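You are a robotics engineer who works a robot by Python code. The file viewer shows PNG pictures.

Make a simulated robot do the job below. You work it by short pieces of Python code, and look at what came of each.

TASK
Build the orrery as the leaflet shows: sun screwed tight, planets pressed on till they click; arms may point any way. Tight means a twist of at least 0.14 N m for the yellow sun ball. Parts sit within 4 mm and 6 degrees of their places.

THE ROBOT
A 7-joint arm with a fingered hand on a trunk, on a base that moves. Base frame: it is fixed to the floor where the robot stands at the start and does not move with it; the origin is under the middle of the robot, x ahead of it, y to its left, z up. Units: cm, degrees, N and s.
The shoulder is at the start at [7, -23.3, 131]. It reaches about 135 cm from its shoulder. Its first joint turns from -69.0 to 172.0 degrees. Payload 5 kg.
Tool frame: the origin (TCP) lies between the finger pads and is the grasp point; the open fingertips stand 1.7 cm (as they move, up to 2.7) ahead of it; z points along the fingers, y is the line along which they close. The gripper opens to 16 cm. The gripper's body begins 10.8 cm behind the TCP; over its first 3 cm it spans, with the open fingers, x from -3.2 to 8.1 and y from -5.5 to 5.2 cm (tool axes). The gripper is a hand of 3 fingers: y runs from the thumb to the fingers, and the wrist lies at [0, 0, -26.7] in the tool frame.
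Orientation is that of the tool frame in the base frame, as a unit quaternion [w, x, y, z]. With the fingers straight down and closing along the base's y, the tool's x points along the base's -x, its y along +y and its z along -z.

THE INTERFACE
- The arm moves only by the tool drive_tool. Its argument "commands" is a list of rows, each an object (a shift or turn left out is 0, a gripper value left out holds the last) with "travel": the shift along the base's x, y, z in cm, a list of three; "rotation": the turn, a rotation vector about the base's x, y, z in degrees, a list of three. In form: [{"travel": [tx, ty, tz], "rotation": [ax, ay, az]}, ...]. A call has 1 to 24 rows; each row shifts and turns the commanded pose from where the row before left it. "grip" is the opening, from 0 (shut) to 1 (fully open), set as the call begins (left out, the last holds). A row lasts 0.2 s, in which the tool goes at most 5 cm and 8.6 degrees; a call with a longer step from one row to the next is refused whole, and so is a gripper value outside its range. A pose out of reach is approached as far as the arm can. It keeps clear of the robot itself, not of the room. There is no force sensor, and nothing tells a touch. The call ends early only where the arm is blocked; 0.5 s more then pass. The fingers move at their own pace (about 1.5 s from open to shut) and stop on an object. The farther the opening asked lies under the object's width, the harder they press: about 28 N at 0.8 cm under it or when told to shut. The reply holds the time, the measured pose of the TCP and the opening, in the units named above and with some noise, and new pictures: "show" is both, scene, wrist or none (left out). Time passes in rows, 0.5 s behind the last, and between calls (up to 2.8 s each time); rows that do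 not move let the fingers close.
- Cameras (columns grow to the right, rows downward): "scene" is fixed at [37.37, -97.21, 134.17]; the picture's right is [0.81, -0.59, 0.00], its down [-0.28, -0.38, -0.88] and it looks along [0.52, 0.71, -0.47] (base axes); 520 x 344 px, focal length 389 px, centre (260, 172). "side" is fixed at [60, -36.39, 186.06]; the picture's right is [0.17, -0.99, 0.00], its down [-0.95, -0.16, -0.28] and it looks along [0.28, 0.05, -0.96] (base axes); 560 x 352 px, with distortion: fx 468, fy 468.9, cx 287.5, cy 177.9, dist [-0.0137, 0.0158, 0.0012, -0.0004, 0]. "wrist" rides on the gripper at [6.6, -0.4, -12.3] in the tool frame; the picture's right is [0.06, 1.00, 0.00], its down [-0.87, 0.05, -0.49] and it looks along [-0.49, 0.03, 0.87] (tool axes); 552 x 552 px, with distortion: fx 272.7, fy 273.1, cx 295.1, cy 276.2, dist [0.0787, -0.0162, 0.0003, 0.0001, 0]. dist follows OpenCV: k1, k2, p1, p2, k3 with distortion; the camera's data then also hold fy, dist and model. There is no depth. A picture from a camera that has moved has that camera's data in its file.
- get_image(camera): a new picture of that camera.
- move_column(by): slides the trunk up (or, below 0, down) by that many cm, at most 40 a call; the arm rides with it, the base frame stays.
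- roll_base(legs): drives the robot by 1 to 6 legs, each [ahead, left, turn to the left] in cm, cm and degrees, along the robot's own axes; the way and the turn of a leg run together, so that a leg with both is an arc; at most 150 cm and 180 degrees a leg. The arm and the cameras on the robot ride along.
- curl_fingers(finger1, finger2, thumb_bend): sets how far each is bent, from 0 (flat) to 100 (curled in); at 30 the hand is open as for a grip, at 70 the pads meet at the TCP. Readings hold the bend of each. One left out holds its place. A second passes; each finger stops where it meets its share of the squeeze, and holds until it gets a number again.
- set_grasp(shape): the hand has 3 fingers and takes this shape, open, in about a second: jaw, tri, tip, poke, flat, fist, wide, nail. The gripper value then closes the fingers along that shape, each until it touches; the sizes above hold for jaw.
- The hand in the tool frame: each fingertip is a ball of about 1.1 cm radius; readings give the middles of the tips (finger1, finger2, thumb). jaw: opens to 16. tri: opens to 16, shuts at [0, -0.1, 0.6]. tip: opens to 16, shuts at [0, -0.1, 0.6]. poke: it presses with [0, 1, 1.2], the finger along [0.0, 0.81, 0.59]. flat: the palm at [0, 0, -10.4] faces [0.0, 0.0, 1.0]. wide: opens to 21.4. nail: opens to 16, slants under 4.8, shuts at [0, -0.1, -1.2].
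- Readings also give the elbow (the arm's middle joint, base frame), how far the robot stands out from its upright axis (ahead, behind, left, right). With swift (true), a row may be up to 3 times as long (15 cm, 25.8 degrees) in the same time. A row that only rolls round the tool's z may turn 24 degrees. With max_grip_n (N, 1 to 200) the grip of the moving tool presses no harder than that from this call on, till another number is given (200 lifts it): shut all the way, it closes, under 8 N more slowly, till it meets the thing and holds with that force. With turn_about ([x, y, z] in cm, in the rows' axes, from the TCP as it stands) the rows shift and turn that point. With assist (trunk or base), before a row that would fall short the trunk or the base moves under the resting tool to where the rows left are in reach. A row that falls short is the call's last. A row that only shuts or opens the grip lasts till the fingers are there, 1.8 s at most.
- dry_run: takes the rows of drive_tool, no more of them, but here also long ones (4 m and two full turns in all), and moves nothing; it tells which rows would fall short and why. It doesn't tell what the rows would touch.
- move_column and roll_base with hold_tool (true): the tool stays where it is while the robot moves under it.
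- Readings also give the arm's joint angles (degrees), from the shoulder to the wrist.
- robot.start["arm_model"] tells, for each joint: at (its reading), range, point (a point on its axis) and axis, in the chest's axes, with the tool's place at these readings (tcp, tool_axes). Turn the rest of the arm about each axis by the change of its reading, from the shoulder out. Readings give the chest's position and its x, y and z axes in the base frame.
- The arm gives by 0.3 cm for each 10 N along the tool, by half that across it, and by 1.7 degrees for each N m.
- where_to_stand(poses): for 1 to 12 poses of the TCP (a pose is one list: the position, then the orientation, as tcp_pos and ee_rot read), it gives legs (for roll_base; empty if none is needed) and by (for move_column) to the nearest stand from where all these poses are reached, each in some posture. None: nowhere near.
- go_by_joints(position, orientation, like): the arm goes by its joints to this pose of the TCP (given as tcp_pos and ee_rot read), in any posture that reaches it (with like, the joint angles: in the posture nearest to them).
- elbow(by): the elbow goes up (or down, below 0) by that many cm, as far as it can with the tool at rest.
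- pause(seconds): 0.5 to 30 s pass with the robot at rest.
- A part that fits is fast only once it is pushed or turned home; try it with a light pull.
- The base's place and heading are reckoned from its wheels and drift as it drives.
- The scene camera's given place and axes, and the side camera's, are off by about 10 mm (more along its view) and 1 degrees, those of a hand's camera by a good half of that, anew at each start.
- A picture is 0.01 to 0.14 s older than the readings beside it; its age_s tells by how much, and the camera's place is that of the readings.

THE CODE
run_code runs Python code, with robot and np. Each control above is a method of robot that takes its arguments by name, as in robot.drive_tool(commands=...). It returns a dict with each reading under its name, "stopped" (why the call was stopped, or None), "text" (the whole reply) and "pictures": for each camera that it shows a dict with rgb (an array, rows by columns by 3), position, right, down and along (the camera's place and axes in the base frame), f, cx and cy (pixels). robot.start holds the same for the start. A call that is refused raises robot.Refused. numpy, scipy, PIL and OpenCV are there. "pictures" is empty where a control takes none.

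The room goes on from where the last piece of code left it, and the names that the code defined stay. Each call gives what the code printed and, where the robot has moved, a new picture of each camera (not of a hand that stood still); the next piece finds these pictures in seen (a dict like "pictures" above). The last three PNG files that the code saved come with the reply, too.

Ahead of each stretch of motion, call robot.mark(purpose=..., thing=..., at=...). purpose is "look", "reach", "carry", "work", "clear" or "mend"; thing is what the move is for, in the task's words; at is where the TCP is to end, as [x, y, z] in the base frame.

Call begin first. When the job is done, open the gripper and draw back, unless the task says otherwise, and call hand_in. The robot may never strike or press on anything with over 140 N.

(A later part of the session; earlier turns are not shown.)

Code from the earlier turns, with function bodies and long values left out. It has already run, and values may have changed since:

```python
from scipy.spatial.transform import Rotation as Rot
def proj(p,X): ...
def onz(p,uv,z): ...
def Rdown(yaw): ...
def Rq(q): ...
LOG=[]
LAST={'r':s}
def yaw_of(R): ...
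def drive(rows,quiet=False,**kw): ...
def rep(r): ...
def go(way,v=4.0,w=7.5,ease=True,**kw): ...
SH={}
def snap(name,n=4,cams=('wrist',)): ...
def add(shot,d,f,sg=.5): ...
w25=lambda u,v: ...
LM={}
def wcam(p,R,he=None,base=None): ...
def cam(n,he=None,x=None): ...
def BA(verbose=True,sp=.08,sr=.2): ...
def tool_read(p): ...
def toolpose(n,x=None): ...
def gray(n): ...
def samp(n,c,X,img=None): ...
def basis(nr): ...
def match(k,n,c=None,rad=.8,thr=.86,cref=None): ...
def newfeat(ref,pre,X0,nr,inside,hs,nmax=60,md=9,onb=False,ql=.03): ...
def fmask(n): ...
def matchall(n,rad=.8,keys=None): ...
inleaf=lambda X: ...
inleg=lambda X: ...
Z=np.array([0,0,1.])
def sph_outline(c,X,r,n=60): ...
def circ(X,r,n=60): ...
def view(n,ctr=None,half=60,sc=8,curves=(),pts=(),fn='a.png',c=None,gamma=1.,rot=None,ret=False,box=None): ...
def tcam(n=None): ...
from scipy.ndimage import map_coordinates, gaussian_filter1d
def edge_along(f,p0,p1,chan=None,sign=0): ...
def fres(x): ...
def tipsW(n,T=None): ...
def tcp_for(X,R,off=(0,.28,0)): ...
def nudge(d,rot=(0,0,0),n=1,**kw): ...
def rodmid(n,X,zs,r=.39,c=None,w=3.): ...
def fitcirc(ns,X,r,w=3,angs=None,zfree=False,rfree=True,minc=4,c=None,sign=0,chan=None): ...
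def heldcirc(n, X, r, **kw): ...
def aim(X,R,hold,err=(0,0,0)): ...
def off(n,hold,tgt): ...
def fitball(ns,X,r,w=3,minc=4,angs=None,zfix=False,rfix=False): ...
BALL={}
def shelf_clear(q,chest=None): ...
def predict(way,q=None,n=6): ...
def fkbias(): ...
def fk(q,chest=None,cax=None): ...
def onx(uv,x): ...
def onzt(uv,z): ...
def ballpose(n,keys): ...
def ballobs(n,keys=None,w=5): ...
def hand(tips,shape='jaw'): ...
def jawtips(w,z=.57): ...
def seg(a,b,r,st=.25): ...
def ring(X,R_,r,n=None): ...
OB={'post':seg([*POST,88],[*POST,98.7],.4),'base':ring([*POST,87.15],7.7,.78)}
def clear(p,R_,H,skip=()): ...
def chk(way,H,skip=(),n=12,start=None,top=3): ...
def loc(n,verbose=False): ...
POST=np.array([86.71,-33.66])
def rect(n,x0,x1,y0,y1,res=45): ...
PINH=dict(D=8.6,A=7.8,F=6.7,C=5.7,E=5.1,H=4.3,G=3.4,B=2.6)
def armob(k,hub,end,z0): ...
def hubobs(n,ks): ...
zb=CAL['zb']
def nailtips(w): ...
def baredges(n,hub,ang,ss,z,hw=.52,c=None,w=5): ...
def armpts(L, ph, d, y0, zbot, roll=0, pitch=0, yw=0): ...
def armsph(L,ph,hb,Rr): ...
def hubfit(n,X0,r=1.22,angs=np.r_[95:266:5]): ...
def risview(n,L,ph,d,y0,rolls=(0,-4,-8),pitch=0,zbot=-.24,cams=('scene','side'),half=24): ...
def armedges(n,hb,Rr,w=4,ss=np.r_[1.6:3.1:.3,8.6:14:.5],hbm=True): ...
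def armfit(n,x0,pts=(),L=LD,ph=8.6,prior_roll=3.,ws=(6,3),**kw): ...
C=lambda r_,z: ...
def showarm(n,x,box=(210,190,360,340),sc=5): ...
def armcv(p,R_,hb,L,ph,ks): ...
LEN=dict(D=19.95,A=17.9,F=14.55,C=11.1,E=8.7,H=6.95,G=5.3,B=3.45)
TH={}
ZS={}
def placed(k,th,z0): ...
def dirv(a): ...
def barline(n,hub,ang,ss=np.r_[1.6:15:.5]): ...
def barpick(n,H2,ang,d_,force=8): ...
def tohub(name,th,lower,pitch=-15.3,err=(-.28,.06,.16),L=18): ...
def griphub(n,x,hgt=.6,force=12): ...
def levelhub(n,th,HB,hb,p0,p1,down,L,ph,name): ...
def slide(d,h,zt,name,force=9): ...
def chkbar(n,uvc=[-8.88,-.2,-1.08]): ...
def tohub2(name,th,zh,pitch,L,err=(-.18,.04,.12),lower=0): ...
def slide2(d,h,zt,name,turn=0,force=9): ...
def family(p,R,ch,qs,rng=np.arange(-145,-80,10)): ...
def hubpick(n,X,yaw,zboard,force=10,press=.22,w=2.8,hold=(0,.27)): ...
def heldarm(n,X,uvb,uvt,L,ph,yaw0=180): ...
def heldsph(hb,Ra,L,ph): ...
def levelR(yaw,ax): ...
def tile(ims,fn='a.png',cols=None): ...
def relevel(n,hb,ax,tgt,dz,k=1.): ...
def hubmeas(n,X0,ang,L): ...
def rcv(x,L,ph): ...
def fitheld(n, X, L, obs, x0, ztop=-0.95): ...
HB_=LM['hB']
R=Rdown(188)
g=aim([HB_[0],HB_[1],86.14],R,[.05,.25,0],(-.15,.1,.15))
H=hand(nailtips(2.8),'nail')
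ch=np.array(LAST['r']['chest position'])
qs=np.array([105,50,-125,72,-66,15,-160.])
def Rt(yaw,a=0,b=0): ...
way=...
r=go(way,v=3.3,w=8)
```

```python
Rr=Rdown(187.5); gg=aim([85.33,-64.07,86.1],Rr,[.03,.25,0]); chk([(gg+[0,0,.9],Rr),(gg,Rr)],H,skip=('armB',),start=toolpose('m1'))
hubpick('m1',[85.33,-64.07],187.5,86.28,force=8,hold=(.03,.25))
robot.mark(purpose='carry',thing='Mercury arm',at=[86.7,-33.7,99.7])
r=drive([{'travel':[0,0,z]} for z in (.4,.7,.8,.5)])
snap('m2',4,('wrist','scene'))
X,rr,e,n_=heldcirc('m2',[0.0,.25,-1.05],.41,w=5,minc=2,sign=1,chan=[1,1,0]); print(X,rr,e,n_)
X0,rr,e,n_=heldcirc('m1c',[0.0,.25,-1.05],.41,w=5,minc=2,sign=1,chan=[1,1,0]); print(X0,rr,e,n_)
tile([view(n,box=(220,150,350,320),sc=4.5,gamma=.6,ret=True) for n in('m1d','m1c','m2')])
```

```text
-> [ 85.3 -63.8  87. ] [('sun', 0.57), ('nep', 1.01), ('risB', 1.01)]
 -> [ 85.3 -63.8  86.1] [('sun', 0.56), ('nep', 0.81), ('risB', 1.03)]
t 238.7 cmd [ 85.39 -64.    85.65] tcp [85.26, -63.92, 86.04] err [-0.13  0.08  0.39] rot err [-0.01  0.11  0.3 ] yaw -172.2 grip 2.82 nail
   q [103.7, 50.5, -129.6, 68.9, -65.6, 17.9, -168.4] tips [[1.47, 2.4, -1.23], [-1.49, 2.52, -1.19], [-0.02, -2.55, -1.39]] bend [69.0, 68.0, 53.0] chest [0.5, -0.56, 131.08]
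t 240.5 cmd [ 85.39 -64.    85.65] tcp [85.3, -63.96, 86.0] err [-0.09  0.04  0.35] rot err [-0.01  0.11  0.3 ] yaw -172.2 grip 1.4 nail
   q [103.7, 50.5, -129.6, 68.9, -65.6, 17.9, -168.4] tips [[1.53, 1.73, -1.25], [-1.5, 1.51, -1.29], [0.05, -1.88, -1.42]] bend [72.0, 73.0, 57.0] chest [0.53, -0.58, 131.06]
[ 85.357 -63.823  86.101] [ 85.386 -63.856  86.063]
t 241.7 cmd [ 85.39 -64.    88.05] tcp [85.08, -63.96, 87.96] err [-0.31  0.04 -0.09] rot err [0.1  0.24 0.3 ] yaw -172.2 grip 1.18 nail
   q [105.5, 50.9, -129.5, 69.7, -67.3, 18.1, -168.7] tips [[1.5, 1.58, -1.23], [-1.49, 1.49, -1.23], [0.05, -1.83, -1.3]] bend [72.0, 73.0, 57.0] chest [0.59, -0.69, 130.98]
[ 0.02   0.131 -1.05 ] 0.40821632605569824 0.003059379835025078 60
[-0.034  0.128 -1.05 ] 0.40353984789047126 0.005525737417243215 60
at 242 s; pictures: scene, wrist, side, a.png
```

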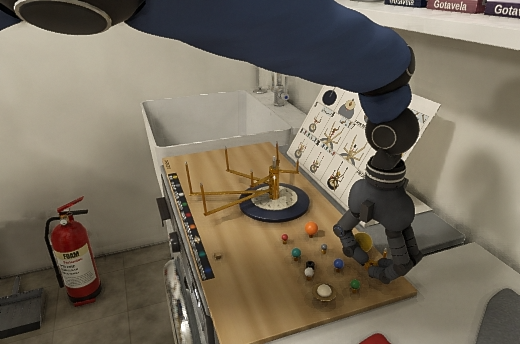

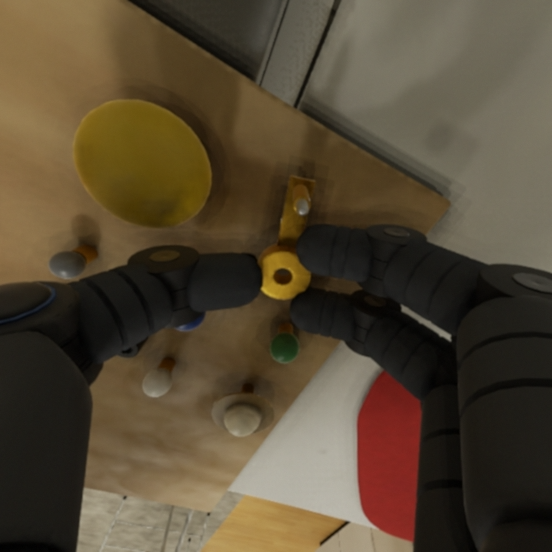

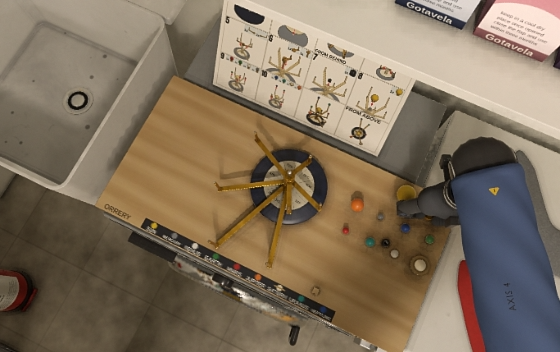

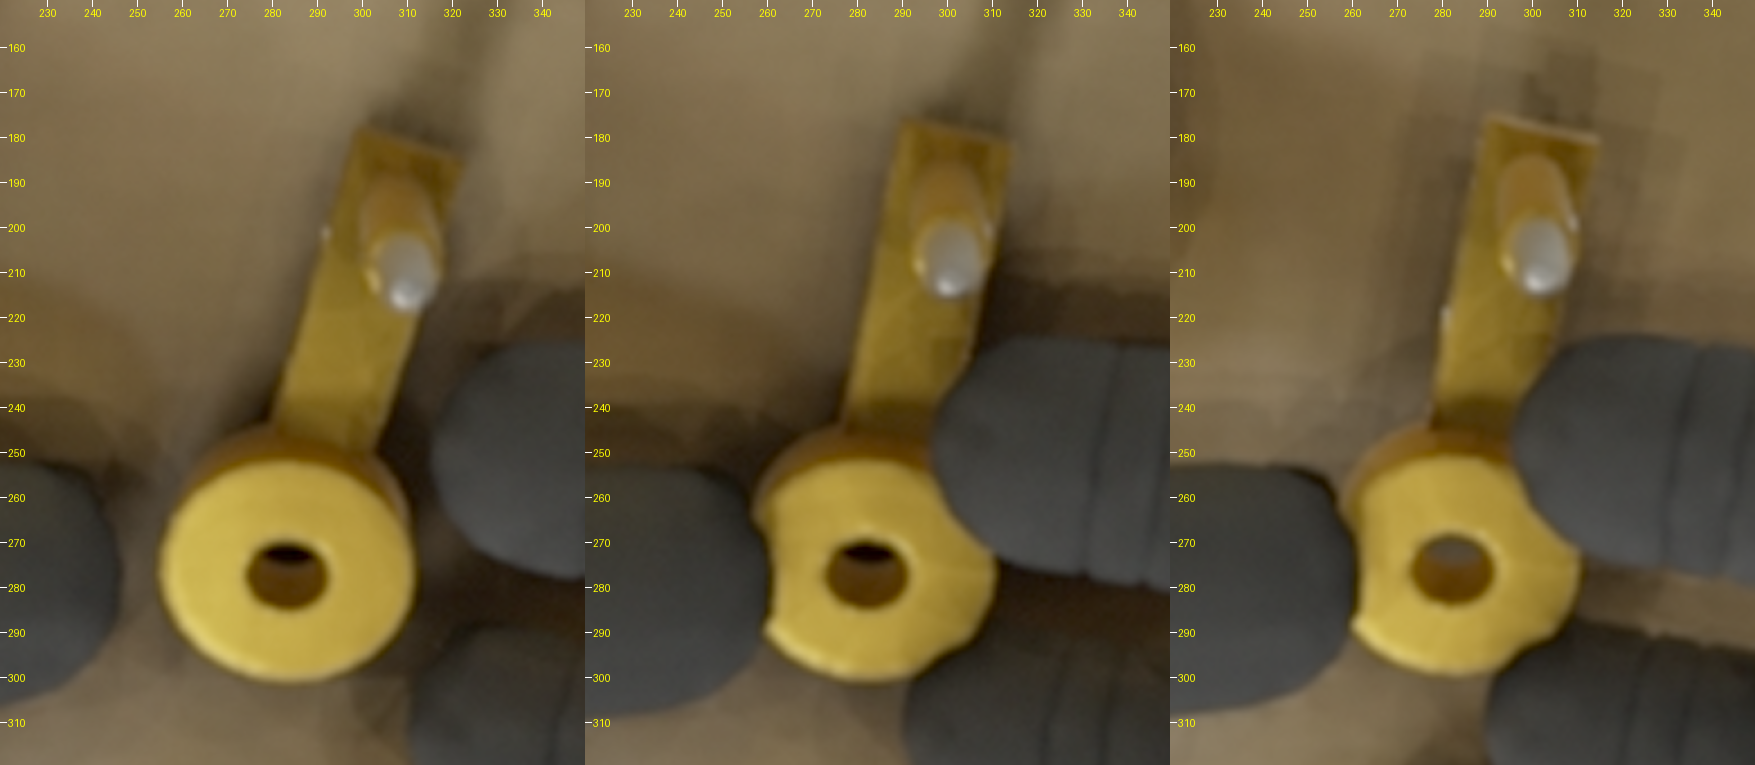

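```python
x,Ra=fitheld('m2',X,3.45,[('wrist',.2,(300,191.5)),('wrist',2.6,(301.5,211.5))],[0,.13,-.2,0,0,8],ztop=-1.05)
hb=x[:3]
def armang(n,k,uv):  # riser foot pixel -> direction
    P_=onz(cam(n),np.array([uv],float),ZS[k]+.15-LEN[k]*.04)[0]; t=np.degrees(np.arctan2(*(P_[:2]-POST)[::-1]))%360; print(k,round(t,1),round(np.linalg.norm(P_[:2]-POST),2),LEN[k]); return t
def armscan(n):
    # direction of each arm from the side camera: brass colour along the bar
    out={}
    for k in TH:
        best=[]
        for t in np.arange(TH[k]-30,TH[k]+30,.5):
            sc_=0
            for cn in ('side','scene'):
                f=SH[n+'_'+cn]['f32']; ss=np.linspace(LEN[k]*.55,LEN[k],14)
                P_=np.array([*POST,ZS[k]+.15])+ss[:,None]*(dirv(t)+[0,0,-.03]); P_=np.r_[P_,P_[-1]+np.linspace(.3,PINH[k]-1,8)[:,None]*Z]
                q=proj(cam(n+'_'+cn),P_); v=np.array([map_coordinates(f[...,i],q.T[::-1],order=1) for i in range(3)]).T
                sc_+=np.mean((v[:,0]-v[:,2])/(v[:,0]+v[:,2]+1))
            best.append((sc_,t))
        out[k]=max(best)[1]
    return out
from scipy.ndimage import map_coordinates
o=armscan('m1'); print(o)
for k,t in o.items(): placed(k,t,ZS[k])
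def showarms(n,fn='a.png'):
    cv=[np.concatenate([np.array([*POST,ZS[k]+.15])+np.r_[np.linspace(1.5,LEN[k],12)[:,None]*(dirv(TH[k])+[0,0,-.03]),LEN[k]*(dirv(TH[k])+[0,0,-.03])+np.linspace(.3,PINH[k],6)[:,None]*Z] for k in TH])]
    tile([view(n+'_scene',box=(170,130,320,230),sc=6,gamma=.7,curves=cv,ret=True),view(n+'_side',box=(200,120,350,280),sc=5,gamma=.7,curves=cv,ret=True)],fn=fn)
showarms('m1')
OB.pop('armB',None); OB.pop('risB',None)
for yaw in list(range(120,220,10))+list(range(-120,-60,10)):
    print(yaw,(yaw+172)%360,[sorted([(round(float(v),2),k) for k,v in clear(aim([*POST,95.4],Rdown(yaw),hb),Rdown(yaw),hand(nailtips(w_),'nail'),skip=('post',)).items()])[:2] for w_ in (1.2,2.8)])
```

```text
[ 0.06  0.12 -0.25  0.69  0.63  9.18] res [ 0.  -0.1 -0.5  0.2 -0.1  0.9 -0.  -0. ] axis world [-0.009 -0.012  1.   ]
{'D': np.float64(141.0), 'A': np.float64(177.0), 'F': np.float64(106.5), 'C': np.float64(47.5), 'E': np.float64(234.0), 'H': np.float64(188.5), 'G': np.float64(319.5)}
120 292 [[(0.2, 'armG'), (0.48, 'risH')], [(0.04, 'risH'), (0.77, 'armG')]]
130 302 [[(0.19, 'armG'), (0.82, 'armH')], [(0.64, 'risH'), (0.77, 'armG')]]
140 312 [[(0.19, 'armG'), (0.83, 'armH')], [(0.77, 'armG'), (0.97, 'armH')]]
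150 322 [[(0.19, 'armG'), (0.82, 'armH')], [(0.77, 'armG'), (1.08, 'armH')]]
160 332 [[(0.19, 'armG'), (0.82, 'armH')], [(0.77, 'armG'), (1.25, 'armH')]]
170 342 [[(0.2, 'armG'), (0.83, 'armH')], [(0.6, 'armG'), (1.28, 'armH')]]
180 352 [[(0.19, 'armG'), (0.82, 'armH')], [(0.38, 'armG'), (1.09, 'risG')]]
190 2 [[(0.2, 'armG'), (0.35, 'risG')], [(0.23, 'armG'), (0.38, 'risG')]]
200 12 [[(-0.31, 'risG'), (0.19, 'armG')], [(-0.42, 'risG'), (0.2, 'armG')]]
210 22 [[(-0.73, 'risG'), (0.2, 'armG')], [(-1.09, 'risG'), (0.3, 'armG')]]
-120 52 [[(-0.45, 'risG'), (0.19, 'armG')], [(-0.82, 'risG'), (0.54, 'armG')]]
-110 62 [[(-0.76, 'risG'), (0.19, 'armG')], [(-1.14, 'risG'), (0.32, 'armG')]]
-100 72 [[(-0.36, 'risG'), (0.2, 'armG')], [(-0.47, 'risG'), (0.21, 'armG')]]
-90 82 [[(0.18, 'risH'), (0.19, 'armG')], [(-0.25, 'risH'), (0.22, 'armG')]]
-80 92 [[(0.02, 'risH'), (0.2, 'armG')], [(-0.49, 'risH'), (0.36, 'armG')]]
-70 102 [[(0.19, 'armG'), (0.4, 'risH')], [(0.04, 'risH'), (0.59, 'armG')]]
at 242 s; pictures: a.png
```

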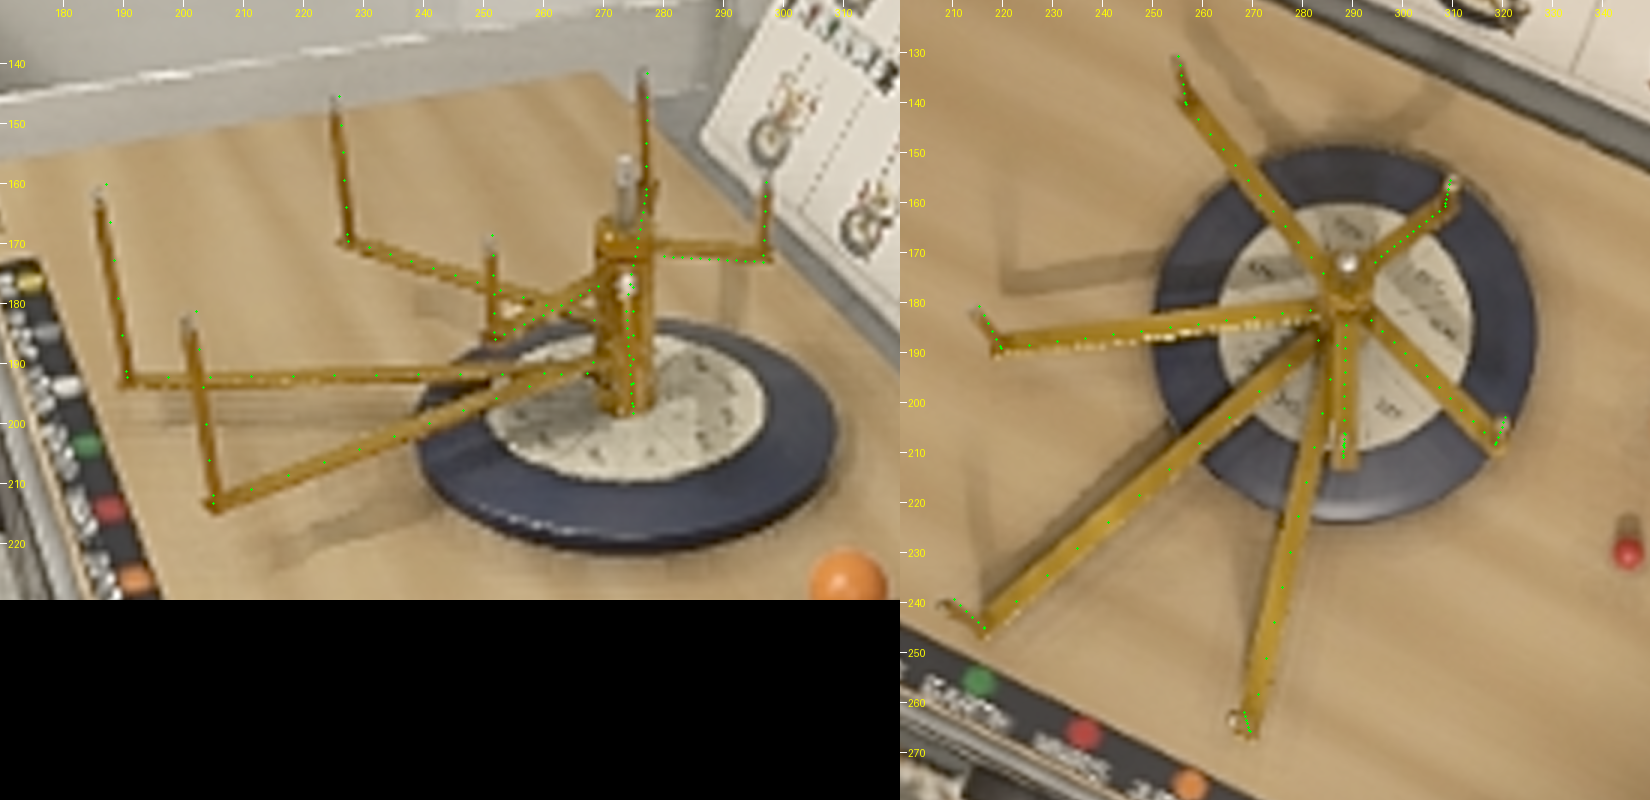

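```python
for yaw in range(-60,120,10):
    print(yaw,(yaw+171)%360,[sorted([(round(float(v),2),k) for k,v in clear(aim([*POST,95.4],Rdown(yaw),hb),Rdown(yaw),hand(nailtips(w_),'nail'),skip=('post','armG')).items()])[:2] for w_ in (1.2,2.8)])
```

```text
-60 111 [[(0.83, 'armH'), (1.12, 'risH')], [(0.93, 'risH'), (1.12, 'armH')]]
-50 121 [[(0.82, 'armH'), (1.61, 'armE')], [(1.28, 'armH'), (1.35, 'risE')]]
-40 131 [[(0.83, 'armH'), (1.31, 'risE')], [(0.89, 'risE'), (1.28, 'armH')]]
-30 141 [[(0.82, 'armH'), (1.38, 'risE')], [(0.98, 'risE'), (1.28, 'armH')]]
-20 151 [[(0.82, 'armH'), (1.61, 'armE')], [(1.28, 'armH'), (1.58, 'risE')]]
-10 161 [[(0.83, 'armH'), (1.61, 'armE')], [(1.28, 'armH'), (1.97, 'armE')]]
0 171 [[(0.82, 'armH'), (1.61, 'armE')], [(1.28, 'armH'), (1.97, 'armE')]]
10 181 [[(0.83, 'armH'), (1.57, 'risG')], [(1.28, 'armH'), (1.66, 'risG')]]
20 191 [[(0.78, 'risG'), (0.82, 'armH')], [(0.85, 'risG'), (1.28, 'armH')]]
30 201 [[(-0.03, 'risG'), (0.83, 'armH')], [(-0.04, 'risG'), (1.29, 'armH')]]
40 211 [[(-0.78, 'risG'), (0.82, 'armH')], [(-0.93, 'risG'), (1.22, 'armH')]]
50 221 [[(-1.11, 'risG'), (0.83, 'armH')], [(-1.52, 'risG'), (1.06, 'armH')]]
60 231 [[(-0.61, 'risG'), (0.82, 'armH')], [(-0.71, 'risG'), (0.96, 'armH')]]
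70 241 [[(0.17, 'risG'), (0.81, 'risH')], [(0.18, 'risG'), (0.54, 'risH')]]
80 251 [[(0.49, 'risH'), (0.83, 'armH')], [(-0.0, 'risH'), (1.03, 'armH')]]
90 261 [[(0.58, 'risH'), (0.82, 'armH')], [(0.07, 'risH'), (1.18, 'armH')]]
100 271 [[(0.83, 'armH'), (0.98, 'risH')], [(0.56, 'risH'), (1.28, 'armH')]]
110 281 [[(0.51, 'risH'), (0.82, 'armH')], [(-0.02, 'risH'), (1.17, 'armH')]]
at 242 s; pictures: none, as the robot has not moved
```

```python
Hh=np.r_[hand(nailtips(1.3),'nail'),heldsph(hb,Ra,3.45,2.6)]
R=levelR(-50,Ra.apply([0,0,-1])+[0.002,.005,0]); g=aim([*POST,99.5],R,hb,(-.15,.08,.12))
way=[([85.3,-64,90],Rt(187,5)),([84.3,-62.5,93],Rt(180,7)),([82.5,-57,97.5],Rt(140,3)),([82.5,-50,100.3],Rdown(75)),([84.5,-42,100.5],Rdown(5)),([86.3,-35.5,100.2],Rdown(-43)),(g,R)]
chk(way,Hh); predict(way)
robot.mark(purpose='carry',thing='Mercury arm',at=[float(v) for v in g])
r=go(way,v=3.3,w=8.4)
snap('m3',4,('wrist','scene')); loc('m3')
X,rr,e,n_=heldcirc('m3',X,.41,w=4,minc=2,sign=1,chan=[1,1,0]); print(X,rr,e,n_)
d,h=off('m3',hb,POST); p,R_=toolpose('m3')
tile([view('m3',box=(220,150,350,320),sc=4.5,c=tcam(),curves=[rcv(x,3.45,2.6)],gamma=.6,ret=True),view('m3_scene',box=(230,120,310,200),sc=10,curves=[p+R_.apply(rcv(x,3.45,2.6))],gamma=.6,ret=True)])
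```

```text
-> [ 85.3 -64.   90. ] [('sun', 0.76), ('nep', 1.8), ('ear', 2.49)]
 -> [ 84.3 -62.5  93. ] [('sun', 1.93), ('nep', 3.01), ('ear', 3.18)]
 -> [ 82.5 -57.   97.5] [('sun', 3.94), ('nep', 4.86), ('ear', 5.08)]
 -> [ 82.5 -50.  100.3] [('risE', 6.88), ('sun', 7.54), ('nep', 8.69)]
 -> [ 84.5 -42.  100.5] [('risE', 2.45), ('post', 4.42), ('risH', 5.18)]
 -> [ 86.3 -35.5 100.2] [('post', 1.19), ('risE', 2.28), ('risG', 3.2)]
 -> [ 86.8 -33.9  99.1] [('post', -0.49), ('risG', 3.02), ('armG', 3.25)]
[ 85.3 -64.   90. ] -173 q [ 107.   55. -128.   75.  -64.   14. -166.] err 0.0 shelf 1.8
[ 84.3 -62.5  93. ] 180 q [ 110.   58. -126.   80.  -66.   11. -157.] err 0.0 shelf 3.5
[ 82.5 -57.   97.5] 140 q [ 111.   55. -121.   84.  -76.   10. -113.] err 0.0 shelf 5.6
[ 82.5 -50.  100.3] 75 q [ 108.   53. -113.   85.  -82.   12.  -43.] err 0.0 shelf 5.8
[ 84.5 -42.  100.5] 5 q [ 105.   47. -108.   86.  -84.   10.   32.] err 0.0 shelf 6.1
[ 86.3 -35.5 100.2] -43 q [ 103.   42. -106.   85.  -84.   10.   85.] err 0.0 shelf 6.4
[ 86.8 -33.9  99.1] -50 q [ 102.   42. -105.   85.  -83.    9.   93.] err 0.0 shelf 6.5
t 249.4 cmd [ 86.81 -33.87  99.13] tcp [86.75, -33.72, 99.07] err [-0.06  0.15 -0.06] rot err [-0.16  0.08  0.2 ] yaw -49.8 grip 1.12 nail
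   q [111.0, 38.8, -120.7, 87.5, -72.9, 15.7, 96.7] tips [[1.5, 1.58, -1.23], [-1.51, 1.34, -1.25], [0.05, -1.83, -1.3]] bend [72.0, 73.0, 57.0] chest [0.7, -0.54, 131.04]
m3 feats 47 2 tool [ 86.76 -33.64  99.14] -cmd [-0.05  0.22  0.02] rot-cmd [-0.21 -0.01  0.1 ]
[ 0.054  0.087 -1.05 ] 0.3925211739968441 0.005871300180504108 60
held point [ 86.811 -33.514  99.397] to go [-0.101 -0.146] tilt [-1.07  0.13]
at 249 s; pictures: scene, wrist, side, a.png
```

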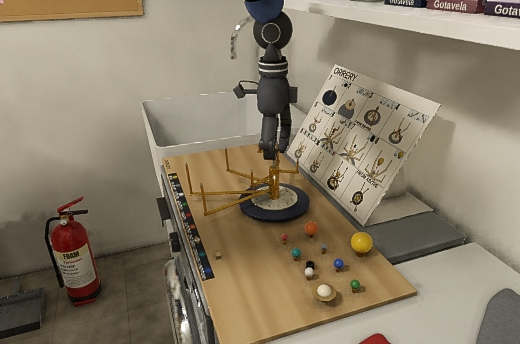

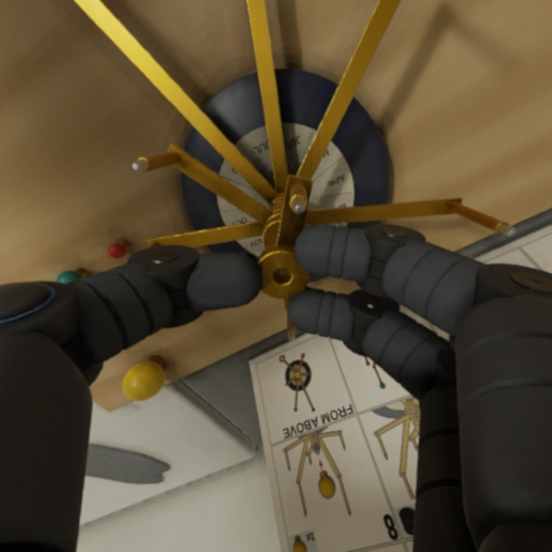

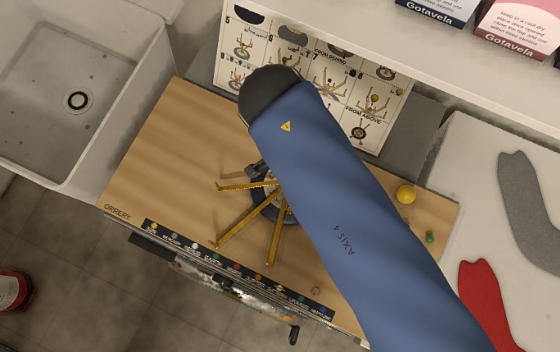

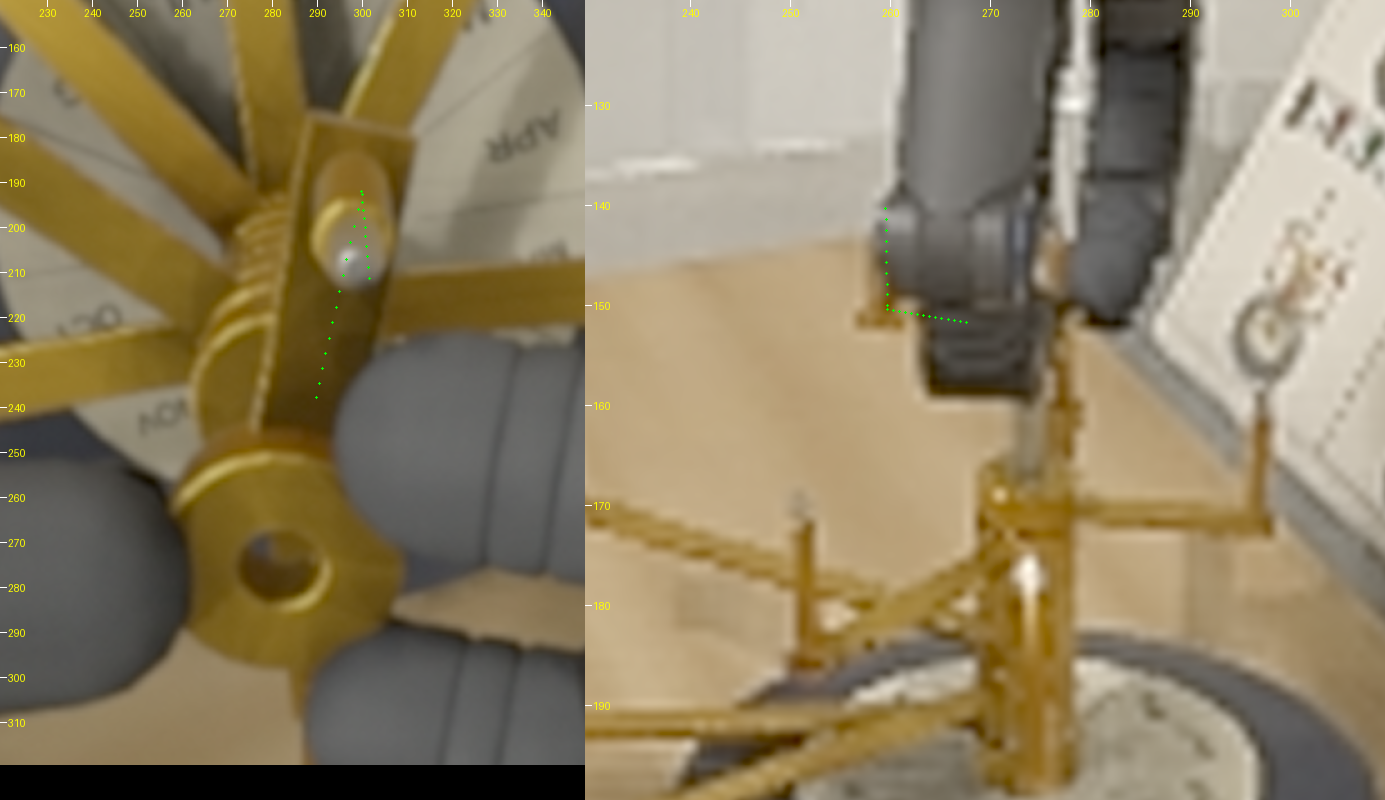

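```python
x,Ra=fitheld('m3',X,3.45,[('wrist',.2,(298,191)),('wrist',2.6,(297.7,208)),('scene',.1,(259,151.2))],x,ztop=-1.0)
hb=x[:3]; d,h=off('m3',hb,POST)
robot.mark(purpose='work',thing='Mercury arm',at=[86.8,-33.9,95.2])
r=drive([{'travel':[d[0]*.8,d[1]*.8,-.1]},{'travel':[0,0,-(h[2]-98.2-.1)/2]},{'travel':[0,0,-(h[2]-98.2-.1)/2]}])
snap('m4',4,('wrist','scene')); loc('m4')
X,rr,e,n_=heldcirc('m4',X,.41,w=3,minc=2,sign=1,chan=[1,1,0]); print(X,rr,e,n_)
d,h=off('m4',hb,POST); p,R_=toolpose('m4')
tile([view('m4',box=(245,235,325,305),sc=10,curves=[circ([*POST,99],.17,12),p+R_.apply(circ(X,.41,20))],gamma=.6,ret=True),view('m4',box=(220,150,350,320),sc=4,c=tcam(),curves=[rcv(x,3.45,2.6)],gamma=.6,ret=True)])
```

```text
[ 0.06  0.09 -0.23  0.08 -0.61  8.  ] res [ 0.  -0.2 -0.8  0.  -0.6  0.4  0.  -0.   1.5 -0.4] axis world [-0.023  0.012  1.   ]
held point [ 86.782 -33.539  99.371] to go [-0.072 -0.121] tilt [-1.07  0.13]
t 250.4 cmd [ 86.75 -33.96  97.95] tcp [86.74, -33.98, 97.95] err [-0.01 -0.02 -0.  ] rot err [-0.11 -0.07  0.46] yaw -49.5 grip 1.12 nail
   q [111.1, 38.7, -122.0, 87.6, -71.5, 15.9, 96.9] tips [[1.5, 1.58, -1.23], [-1.51, 1.34, -1.25], [0.05, -1.83, -1.3]] bend [72.0, 73.0, 57.0] chest [0.57, -0.58, 130.91]
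m4 feats 46 2 tool [ 86.77 -33.77  98.03] -cmd [0.01 0.2  0.08] rot-cmd [-0.16 -0.03  0.23]
[ 0.056  0.088 -1.05 ] 0.39433171727667066 0.00589524040840364 60
held point [ 86.786 -33.664  98.26 ] to go [-0.076  0.004] tilt [-1.09  0.07]
at 250 s; pictures: scene, wrist, side, a.png
```

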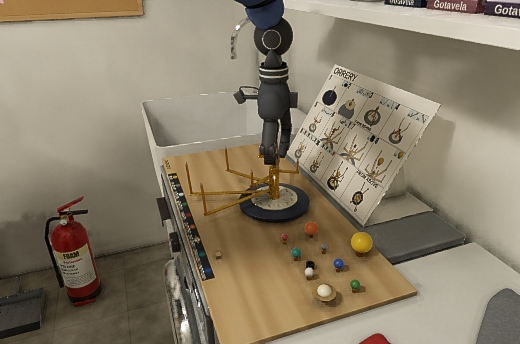

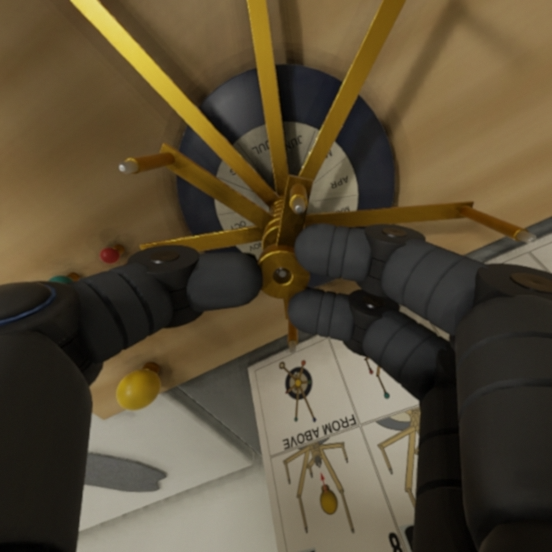

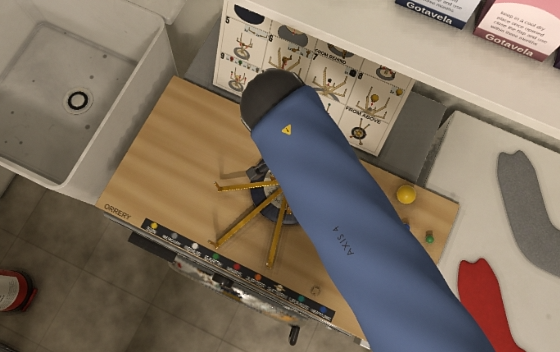

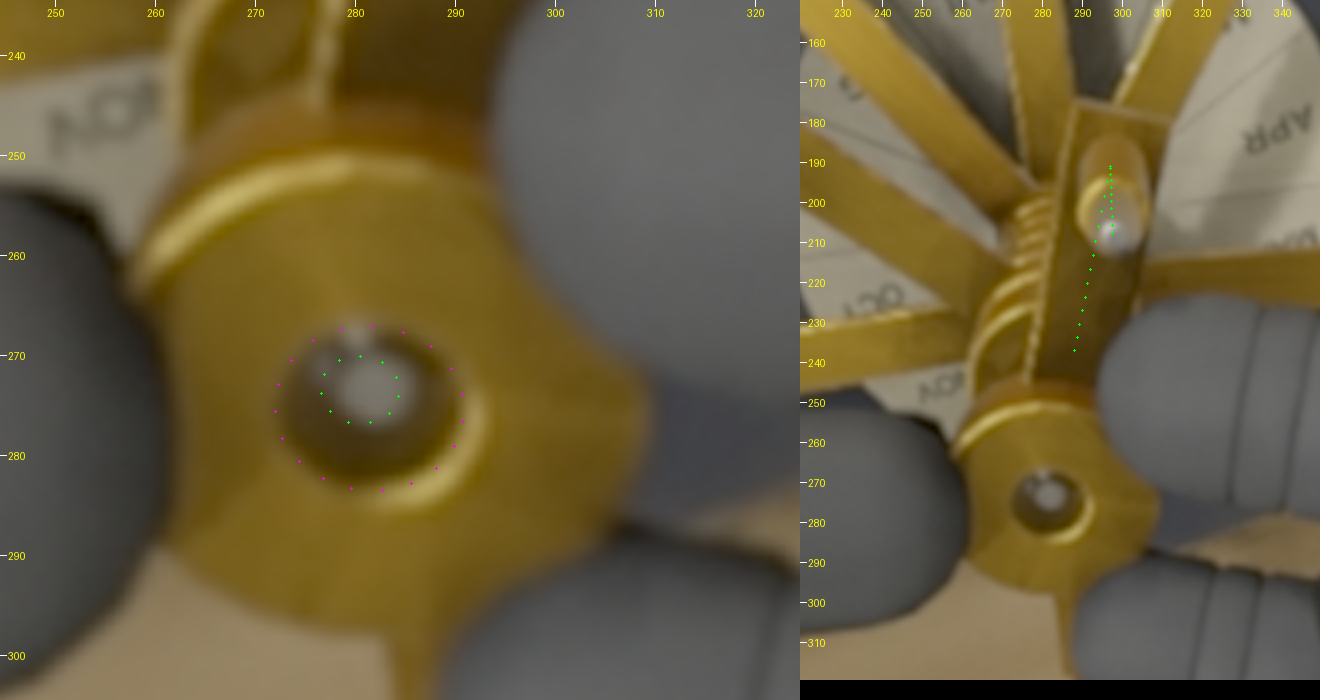

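```python
r=drive([{'travel':[-.03,.02,-.1]},{'travel':[0,0,-.25]},{'travel':[0,0,-.4]},{'travel':[0,0,-.7]},{'travel':[0,0,-.8]},{'travel':[0,0,-.45]},{'travel':[0,0,-.3]}])
snap('m5',4,('wrist','scene'))
robot.mark(purpose='clear',thing='Mercury arm',at=[86.8,-33.9,100.5])
loc('m5'); d,h=off('m5',hb,POST); p,R_=toolpose('m5')
tile([view('m5',box=(220,150,350,340),sc=4.5,c=tcam(),curves=[rcv(x,3.45,2.6),circ(X,1.21,40)],gamma=.6,ret=True),view('m5_scene',box=(230,130,310,210),sc=10,curves=[p+R_.apply(rcv(x,3.45,2.6))],gamma=.6,ret=True)])
```

```text
t 252.3 cmd [ 86.72 -33.94  94.95] tcp [86.69, -33.91, 95.23] err [-0.03  0.03  0.28] rot err [-0.11 -0.07  0.35] yaw -49.7 grip 0.94 nail
   q [108.9, 38.7, -121.9, 87.3, -70.2, 14.3, 96.9] tips [[1.44, 1.17, -1.25], [-1.43, 1.07, -1.24], [0.07, -1.52, -1.45]] bend [74.0, 74.0, 58.0] chest [0.61, -0.53, 130.79]
m5 feats 35 1 tool [ 86.67 -33.89  95.38] -cmd [-0.05  0.05  0.43] rot-cmd [ 0.02 -0.11  0.27]
held point [ 86.693 -33.792  95.61 ] to go [0.017 0.132] tilt [-1.17 -0.11]
at 255 s; pictures: scene, wrist, side, a.png
```

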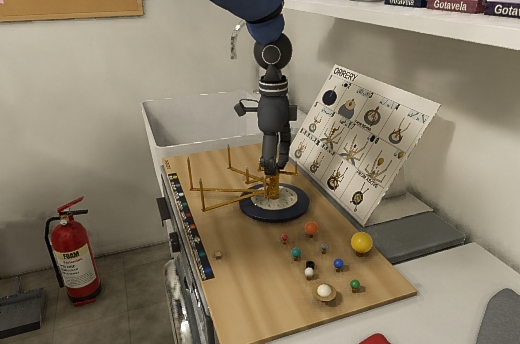

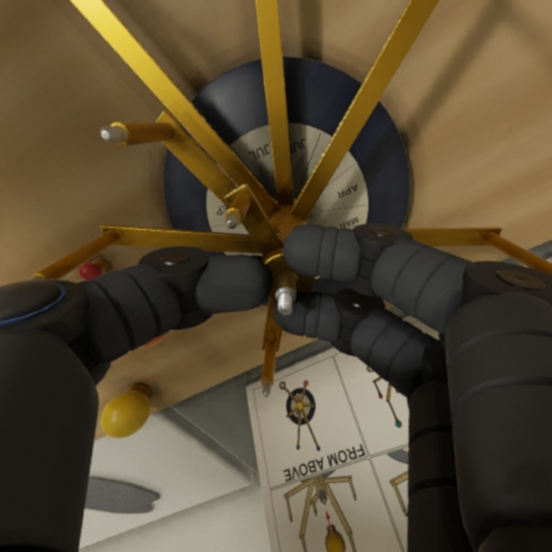

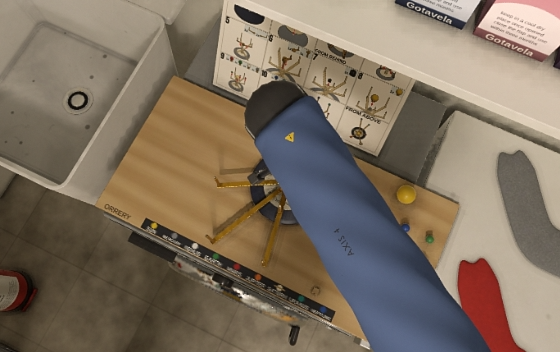

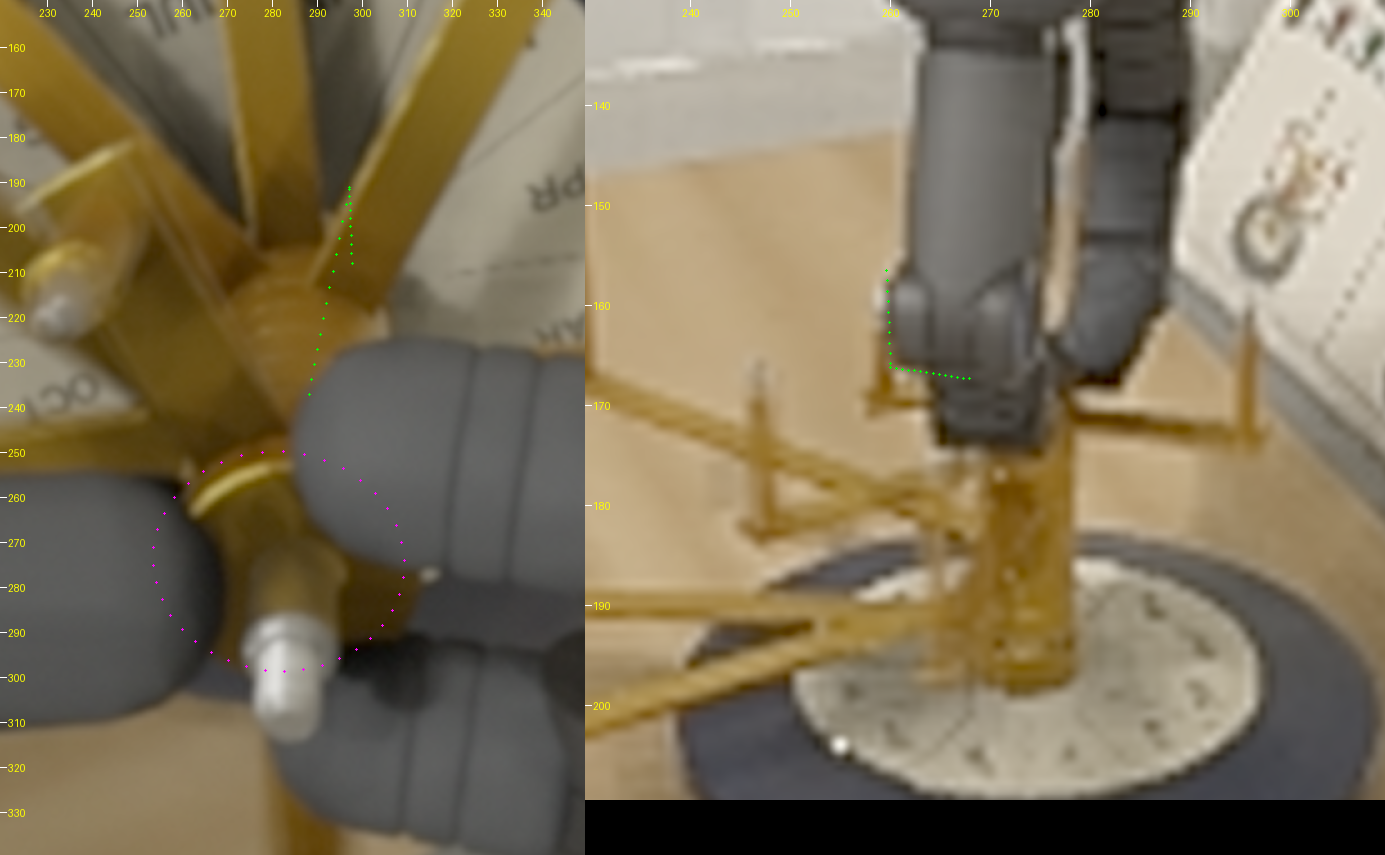

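```python
C0=np.array([77.89,-55.96,zb+1.36]); print(LM['collar'])
ns=['g1','g1c','a3','c1','m1','h10','h9','h5']
ims=[]
for n in ns:
    c=cam(n); q=proj(c,C0-[0,0,.6])[0]; dist=np.linalg.norm(C0-c['position']); hf=int(272*1.8/dist)+2; print(n,q.round(),round(dist,1))
    ims.append(view(n,ctr=C0-[0,0,.6],half=hf,sc=230/hf,curves=[circ(C0,.72,24),circ(C0-[0,0,1.36],.72,24)],gamma=.45,ret=True))
tile(ims,cols=4)
```

```text
[ 77.935 -55.974  87.652]
g1 [163. 103.] 14.9
g1c [99. 96.] 11.5
a3 [331. 418.] 22.9
c1 [ 99. 123.] 31.1
m1 [144. 338.] 19.8
h10 [174. 453.] 32.9
h9 [154. 394.] 34.9
h5 [171. 427.] 42.9
at 255 s; pictures: a.png
```

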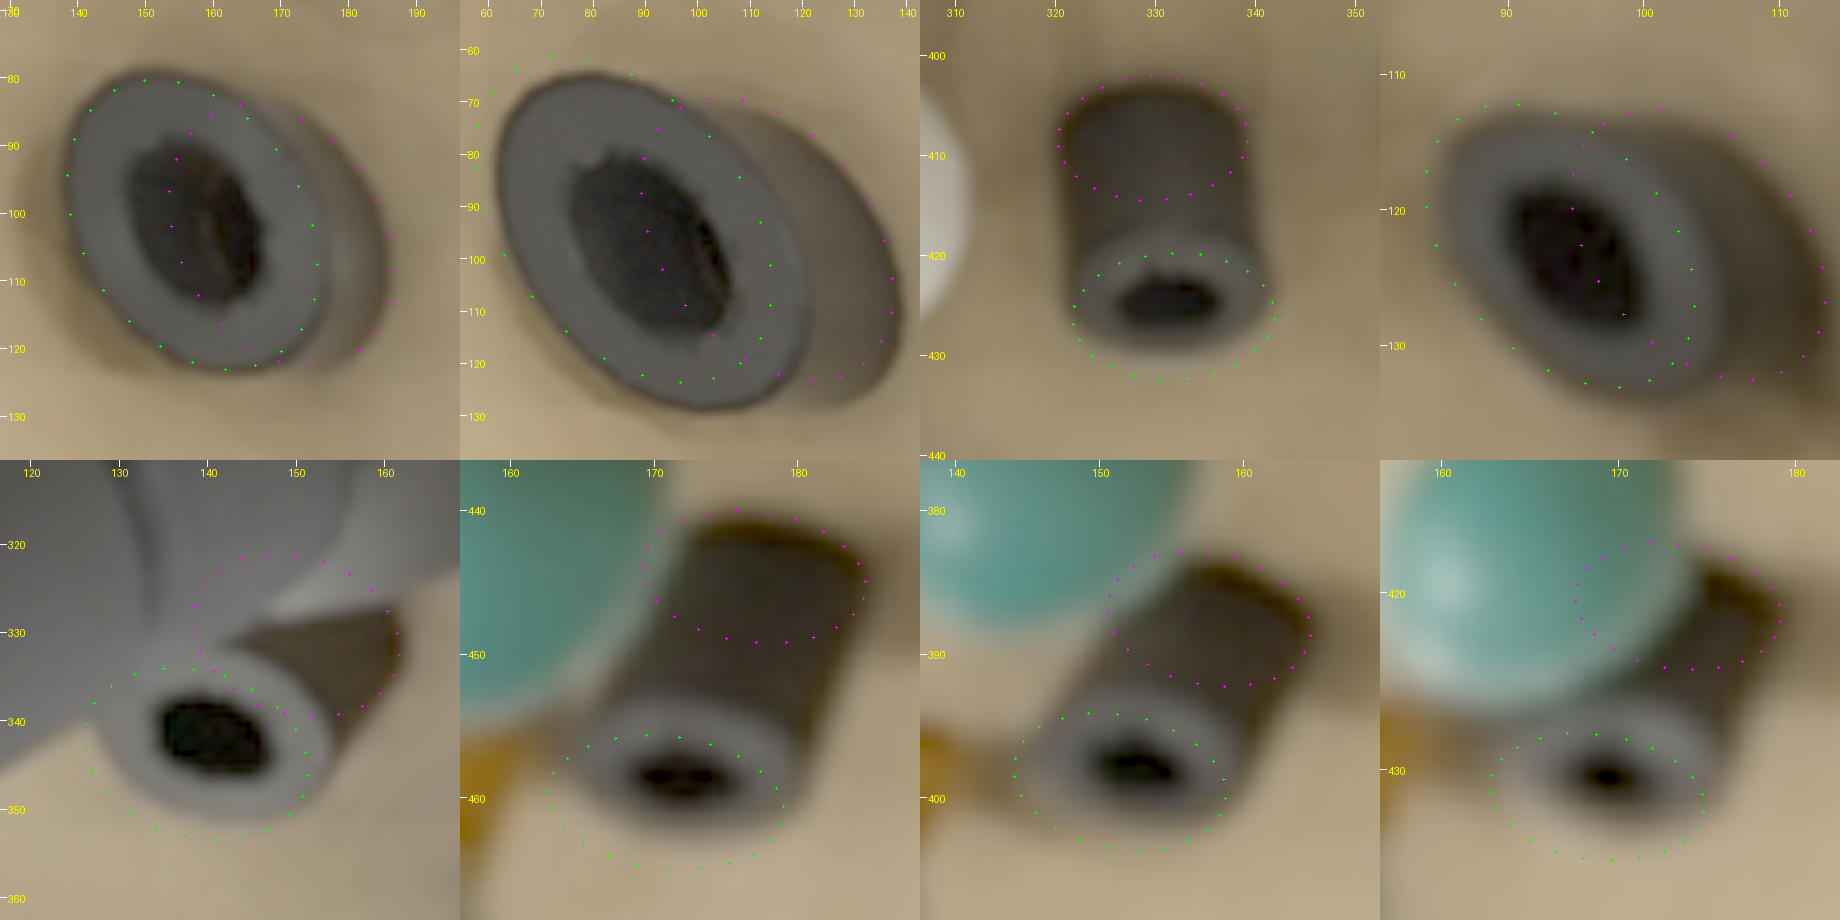

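```python
o=fitcirc(['g1','g1c','a3','c1','m1','h10'],[77.9,-55.97,87.52],.38,w=3,minc=3,sign=1,zfree=True); print(o)
CC=o[0]
print(fitcirc(['g1','g1c'],CC,.74,w=3,minc=3))
for shp,tips,zt in (('nail',nailtips(1.5),86.14),('jaw',jawtips(1.5),88.0)):
    Hc=hand(tips,shp); out=[]
    for yaw in range(-120,200,5):
        R=Rdown(yaw); gg=aim([CC[0],CC[1],zt],R,[0,.3,0])
        c_=clear(gg,R,Hc,skip=('collar',)); k=min(c_,key=c_.get); out.append((yaw,k,round(float(c_[k]),2)))
    print(shp,[o for o in out if o[2]>-.1])
print({k:v for k,v in BALL.items()}); print(OB['sat'][:3])
```

```text
(array([ 77.94 , -55.982,  87.594]), np.float64(0.40553368605948925), np.float64(0.019400672389149776), 344)
(array([ 77.926, -55.963,  87.594]), np.float64(0.7872278390546539), np.float64(0.0171439393939824), 101)
nail []
jaw [(-120, 'nep', -0.07), (-100, 'nep', -0.05), (-95, 'nep', 0.09), (-90, 'ven', -0.05)]
{'sun': (array([ 88.595, -58.8  ,  89.269]), np.float64(1.9635006060593452)), 'jup': (array([ 84.742, -48.863,  88.515]), np.float64(1.3395326929201943)), 'mars': (array([ 78.949, -47.183,  87.849]), np.float64(0.6349956637114109)), 'ura': (array([ 77.396, -52.563,  88.111]), np.float64(0.8853275476608119)), 'mer': (array([ 83.158, -54.23 ,  87.792]), np.float64(0.6261392196165001)), 'nep': (array([ 81.591, -59.601,  88.111]), np.float64(0.8912054777361378)), 'ven': (array([ 75.847, -57.929,  87.962]), np.float64(0.7920699776391141)), 'ear': (array([ 80.045, -64.984,  87.993]), np.float64(0.786237838503594))}
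[[ 74.213 -63.28   88.673   1.15 ]
 [ 76.163 -63.28   88.673   0.1  ]
 [ 76.126 -62.9    88.673   0.1  ]]
at 255 s; pictures: none, as the robot has not moved
```

```python
for k,(c_,r_) in BALL.items(): OB[k]=np.array([[*c_,r_]])
OB['collar']=np.array([[CC[0],CC[1],87.0,.77]])
near=[k for k in ('ura','ven','nep','mer','sat','ear','jup','mars','sun')]
def clr(p,R,H_,keys):
    Hw=p+R.apply(H_[:,:3]); o={k:(np.linalg.norm(Hw[:,None]-OB[k][None,:,:3],axis=2)-H_[:,3:4]-OB[k][None,:,3]).min() for k in keys}
    k=min(o,key=o.get); return o[k],k
res=[]
for shp in('jaw','nail'):
  for mode in(0,1,-1):
    for w_ in ((1.25,) if mode==0 else (1.8,)):
        tips=np.array(jawtips(w_) if shp=='jaw' else nailtips(w_)); Hc=hand(tips,shp)
        if mode==0: G=np.array([0,(tips[0,1]-1.07+tips[2,1]+1.95)/2,tips[0,2]]); ax=np.array([0,1.,0]); leans=(0,)
        else:
            f=tips[0 if mode==1 else 1]; G=(f+tips[2])/2; ax=f-tips[2]; ax[2]=0; ax/=np.linalg.norm(ax); leans=(0,10,20,30)
        for ln_ in leans:
            for yaw in range(-130,200,3):
                R=Rdown(yaw)*Rot.from_rotvec(ax*np.radians(-ln_*mode))
                if mode and R.apply(tips[1 if mode==1 else 0]-G)[2]<-.05: R=Rdown(yaw)*Rot.from_rotvec(ax*np.radians(ln_*mode))
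                p=np.array([CC[0],CC[1],86.32+1.1])-R.apply(G)
                v,k=min(clr(p+[0,0,dz],R,Hc,near) for dz in (0,.7,1.4))
                res.append((round(float(v),2),k,shp,mode,ln_,yaw))
res.sort(reverse=True); seen_=set()
for r_ in res:
    if r_[2:5] not in seen_: seen_.add(r_[2:5]); print(r_)
```

```text
(0.56, 'ven', 'jaw', -1, 10, -91)
(0.56, 'ura', 'jaw', 1, 20, -127)
(0.46, 'ven', 'jaw', -1, 0, -85)
(0.43, 'ura', 'jaw', 1, 30, -124)
(0.43, 'mer', 'nail', -1, 20, -88)
(0.42, 'nep', 'jaw', 1, 10, -127)
(0.35, 'ven', 'nail', -1, 30, -85)
(0.35, 'nep', 'jaw', -1, 20, -91)
(0.3, 'nep', 'nail', 1, 30, -127)
(0.25, 'ura', 'jaw', 0, 0, -127)
(0.2, 'mer', 'nail', -1, 10, -82)
(0.12, 'nep', 'jaw', 1, 0, -127)
(0.11, 'mer', 'nail', -1, 0, -79)
(0.07, 'ven', 'jaw', -1, 30, -88)
(0.01, 'nep', 'nail', 1, 20, -127)
(-0.11, 'ven', 'nail', 0, 0, -88)
(-0.25, 'nep', 'nail', 1, 10, -127)
(-0.47, 'ura', 'nail', 1, 0, 83)
at 255 s; pictures: none, as the robot has not moved
```

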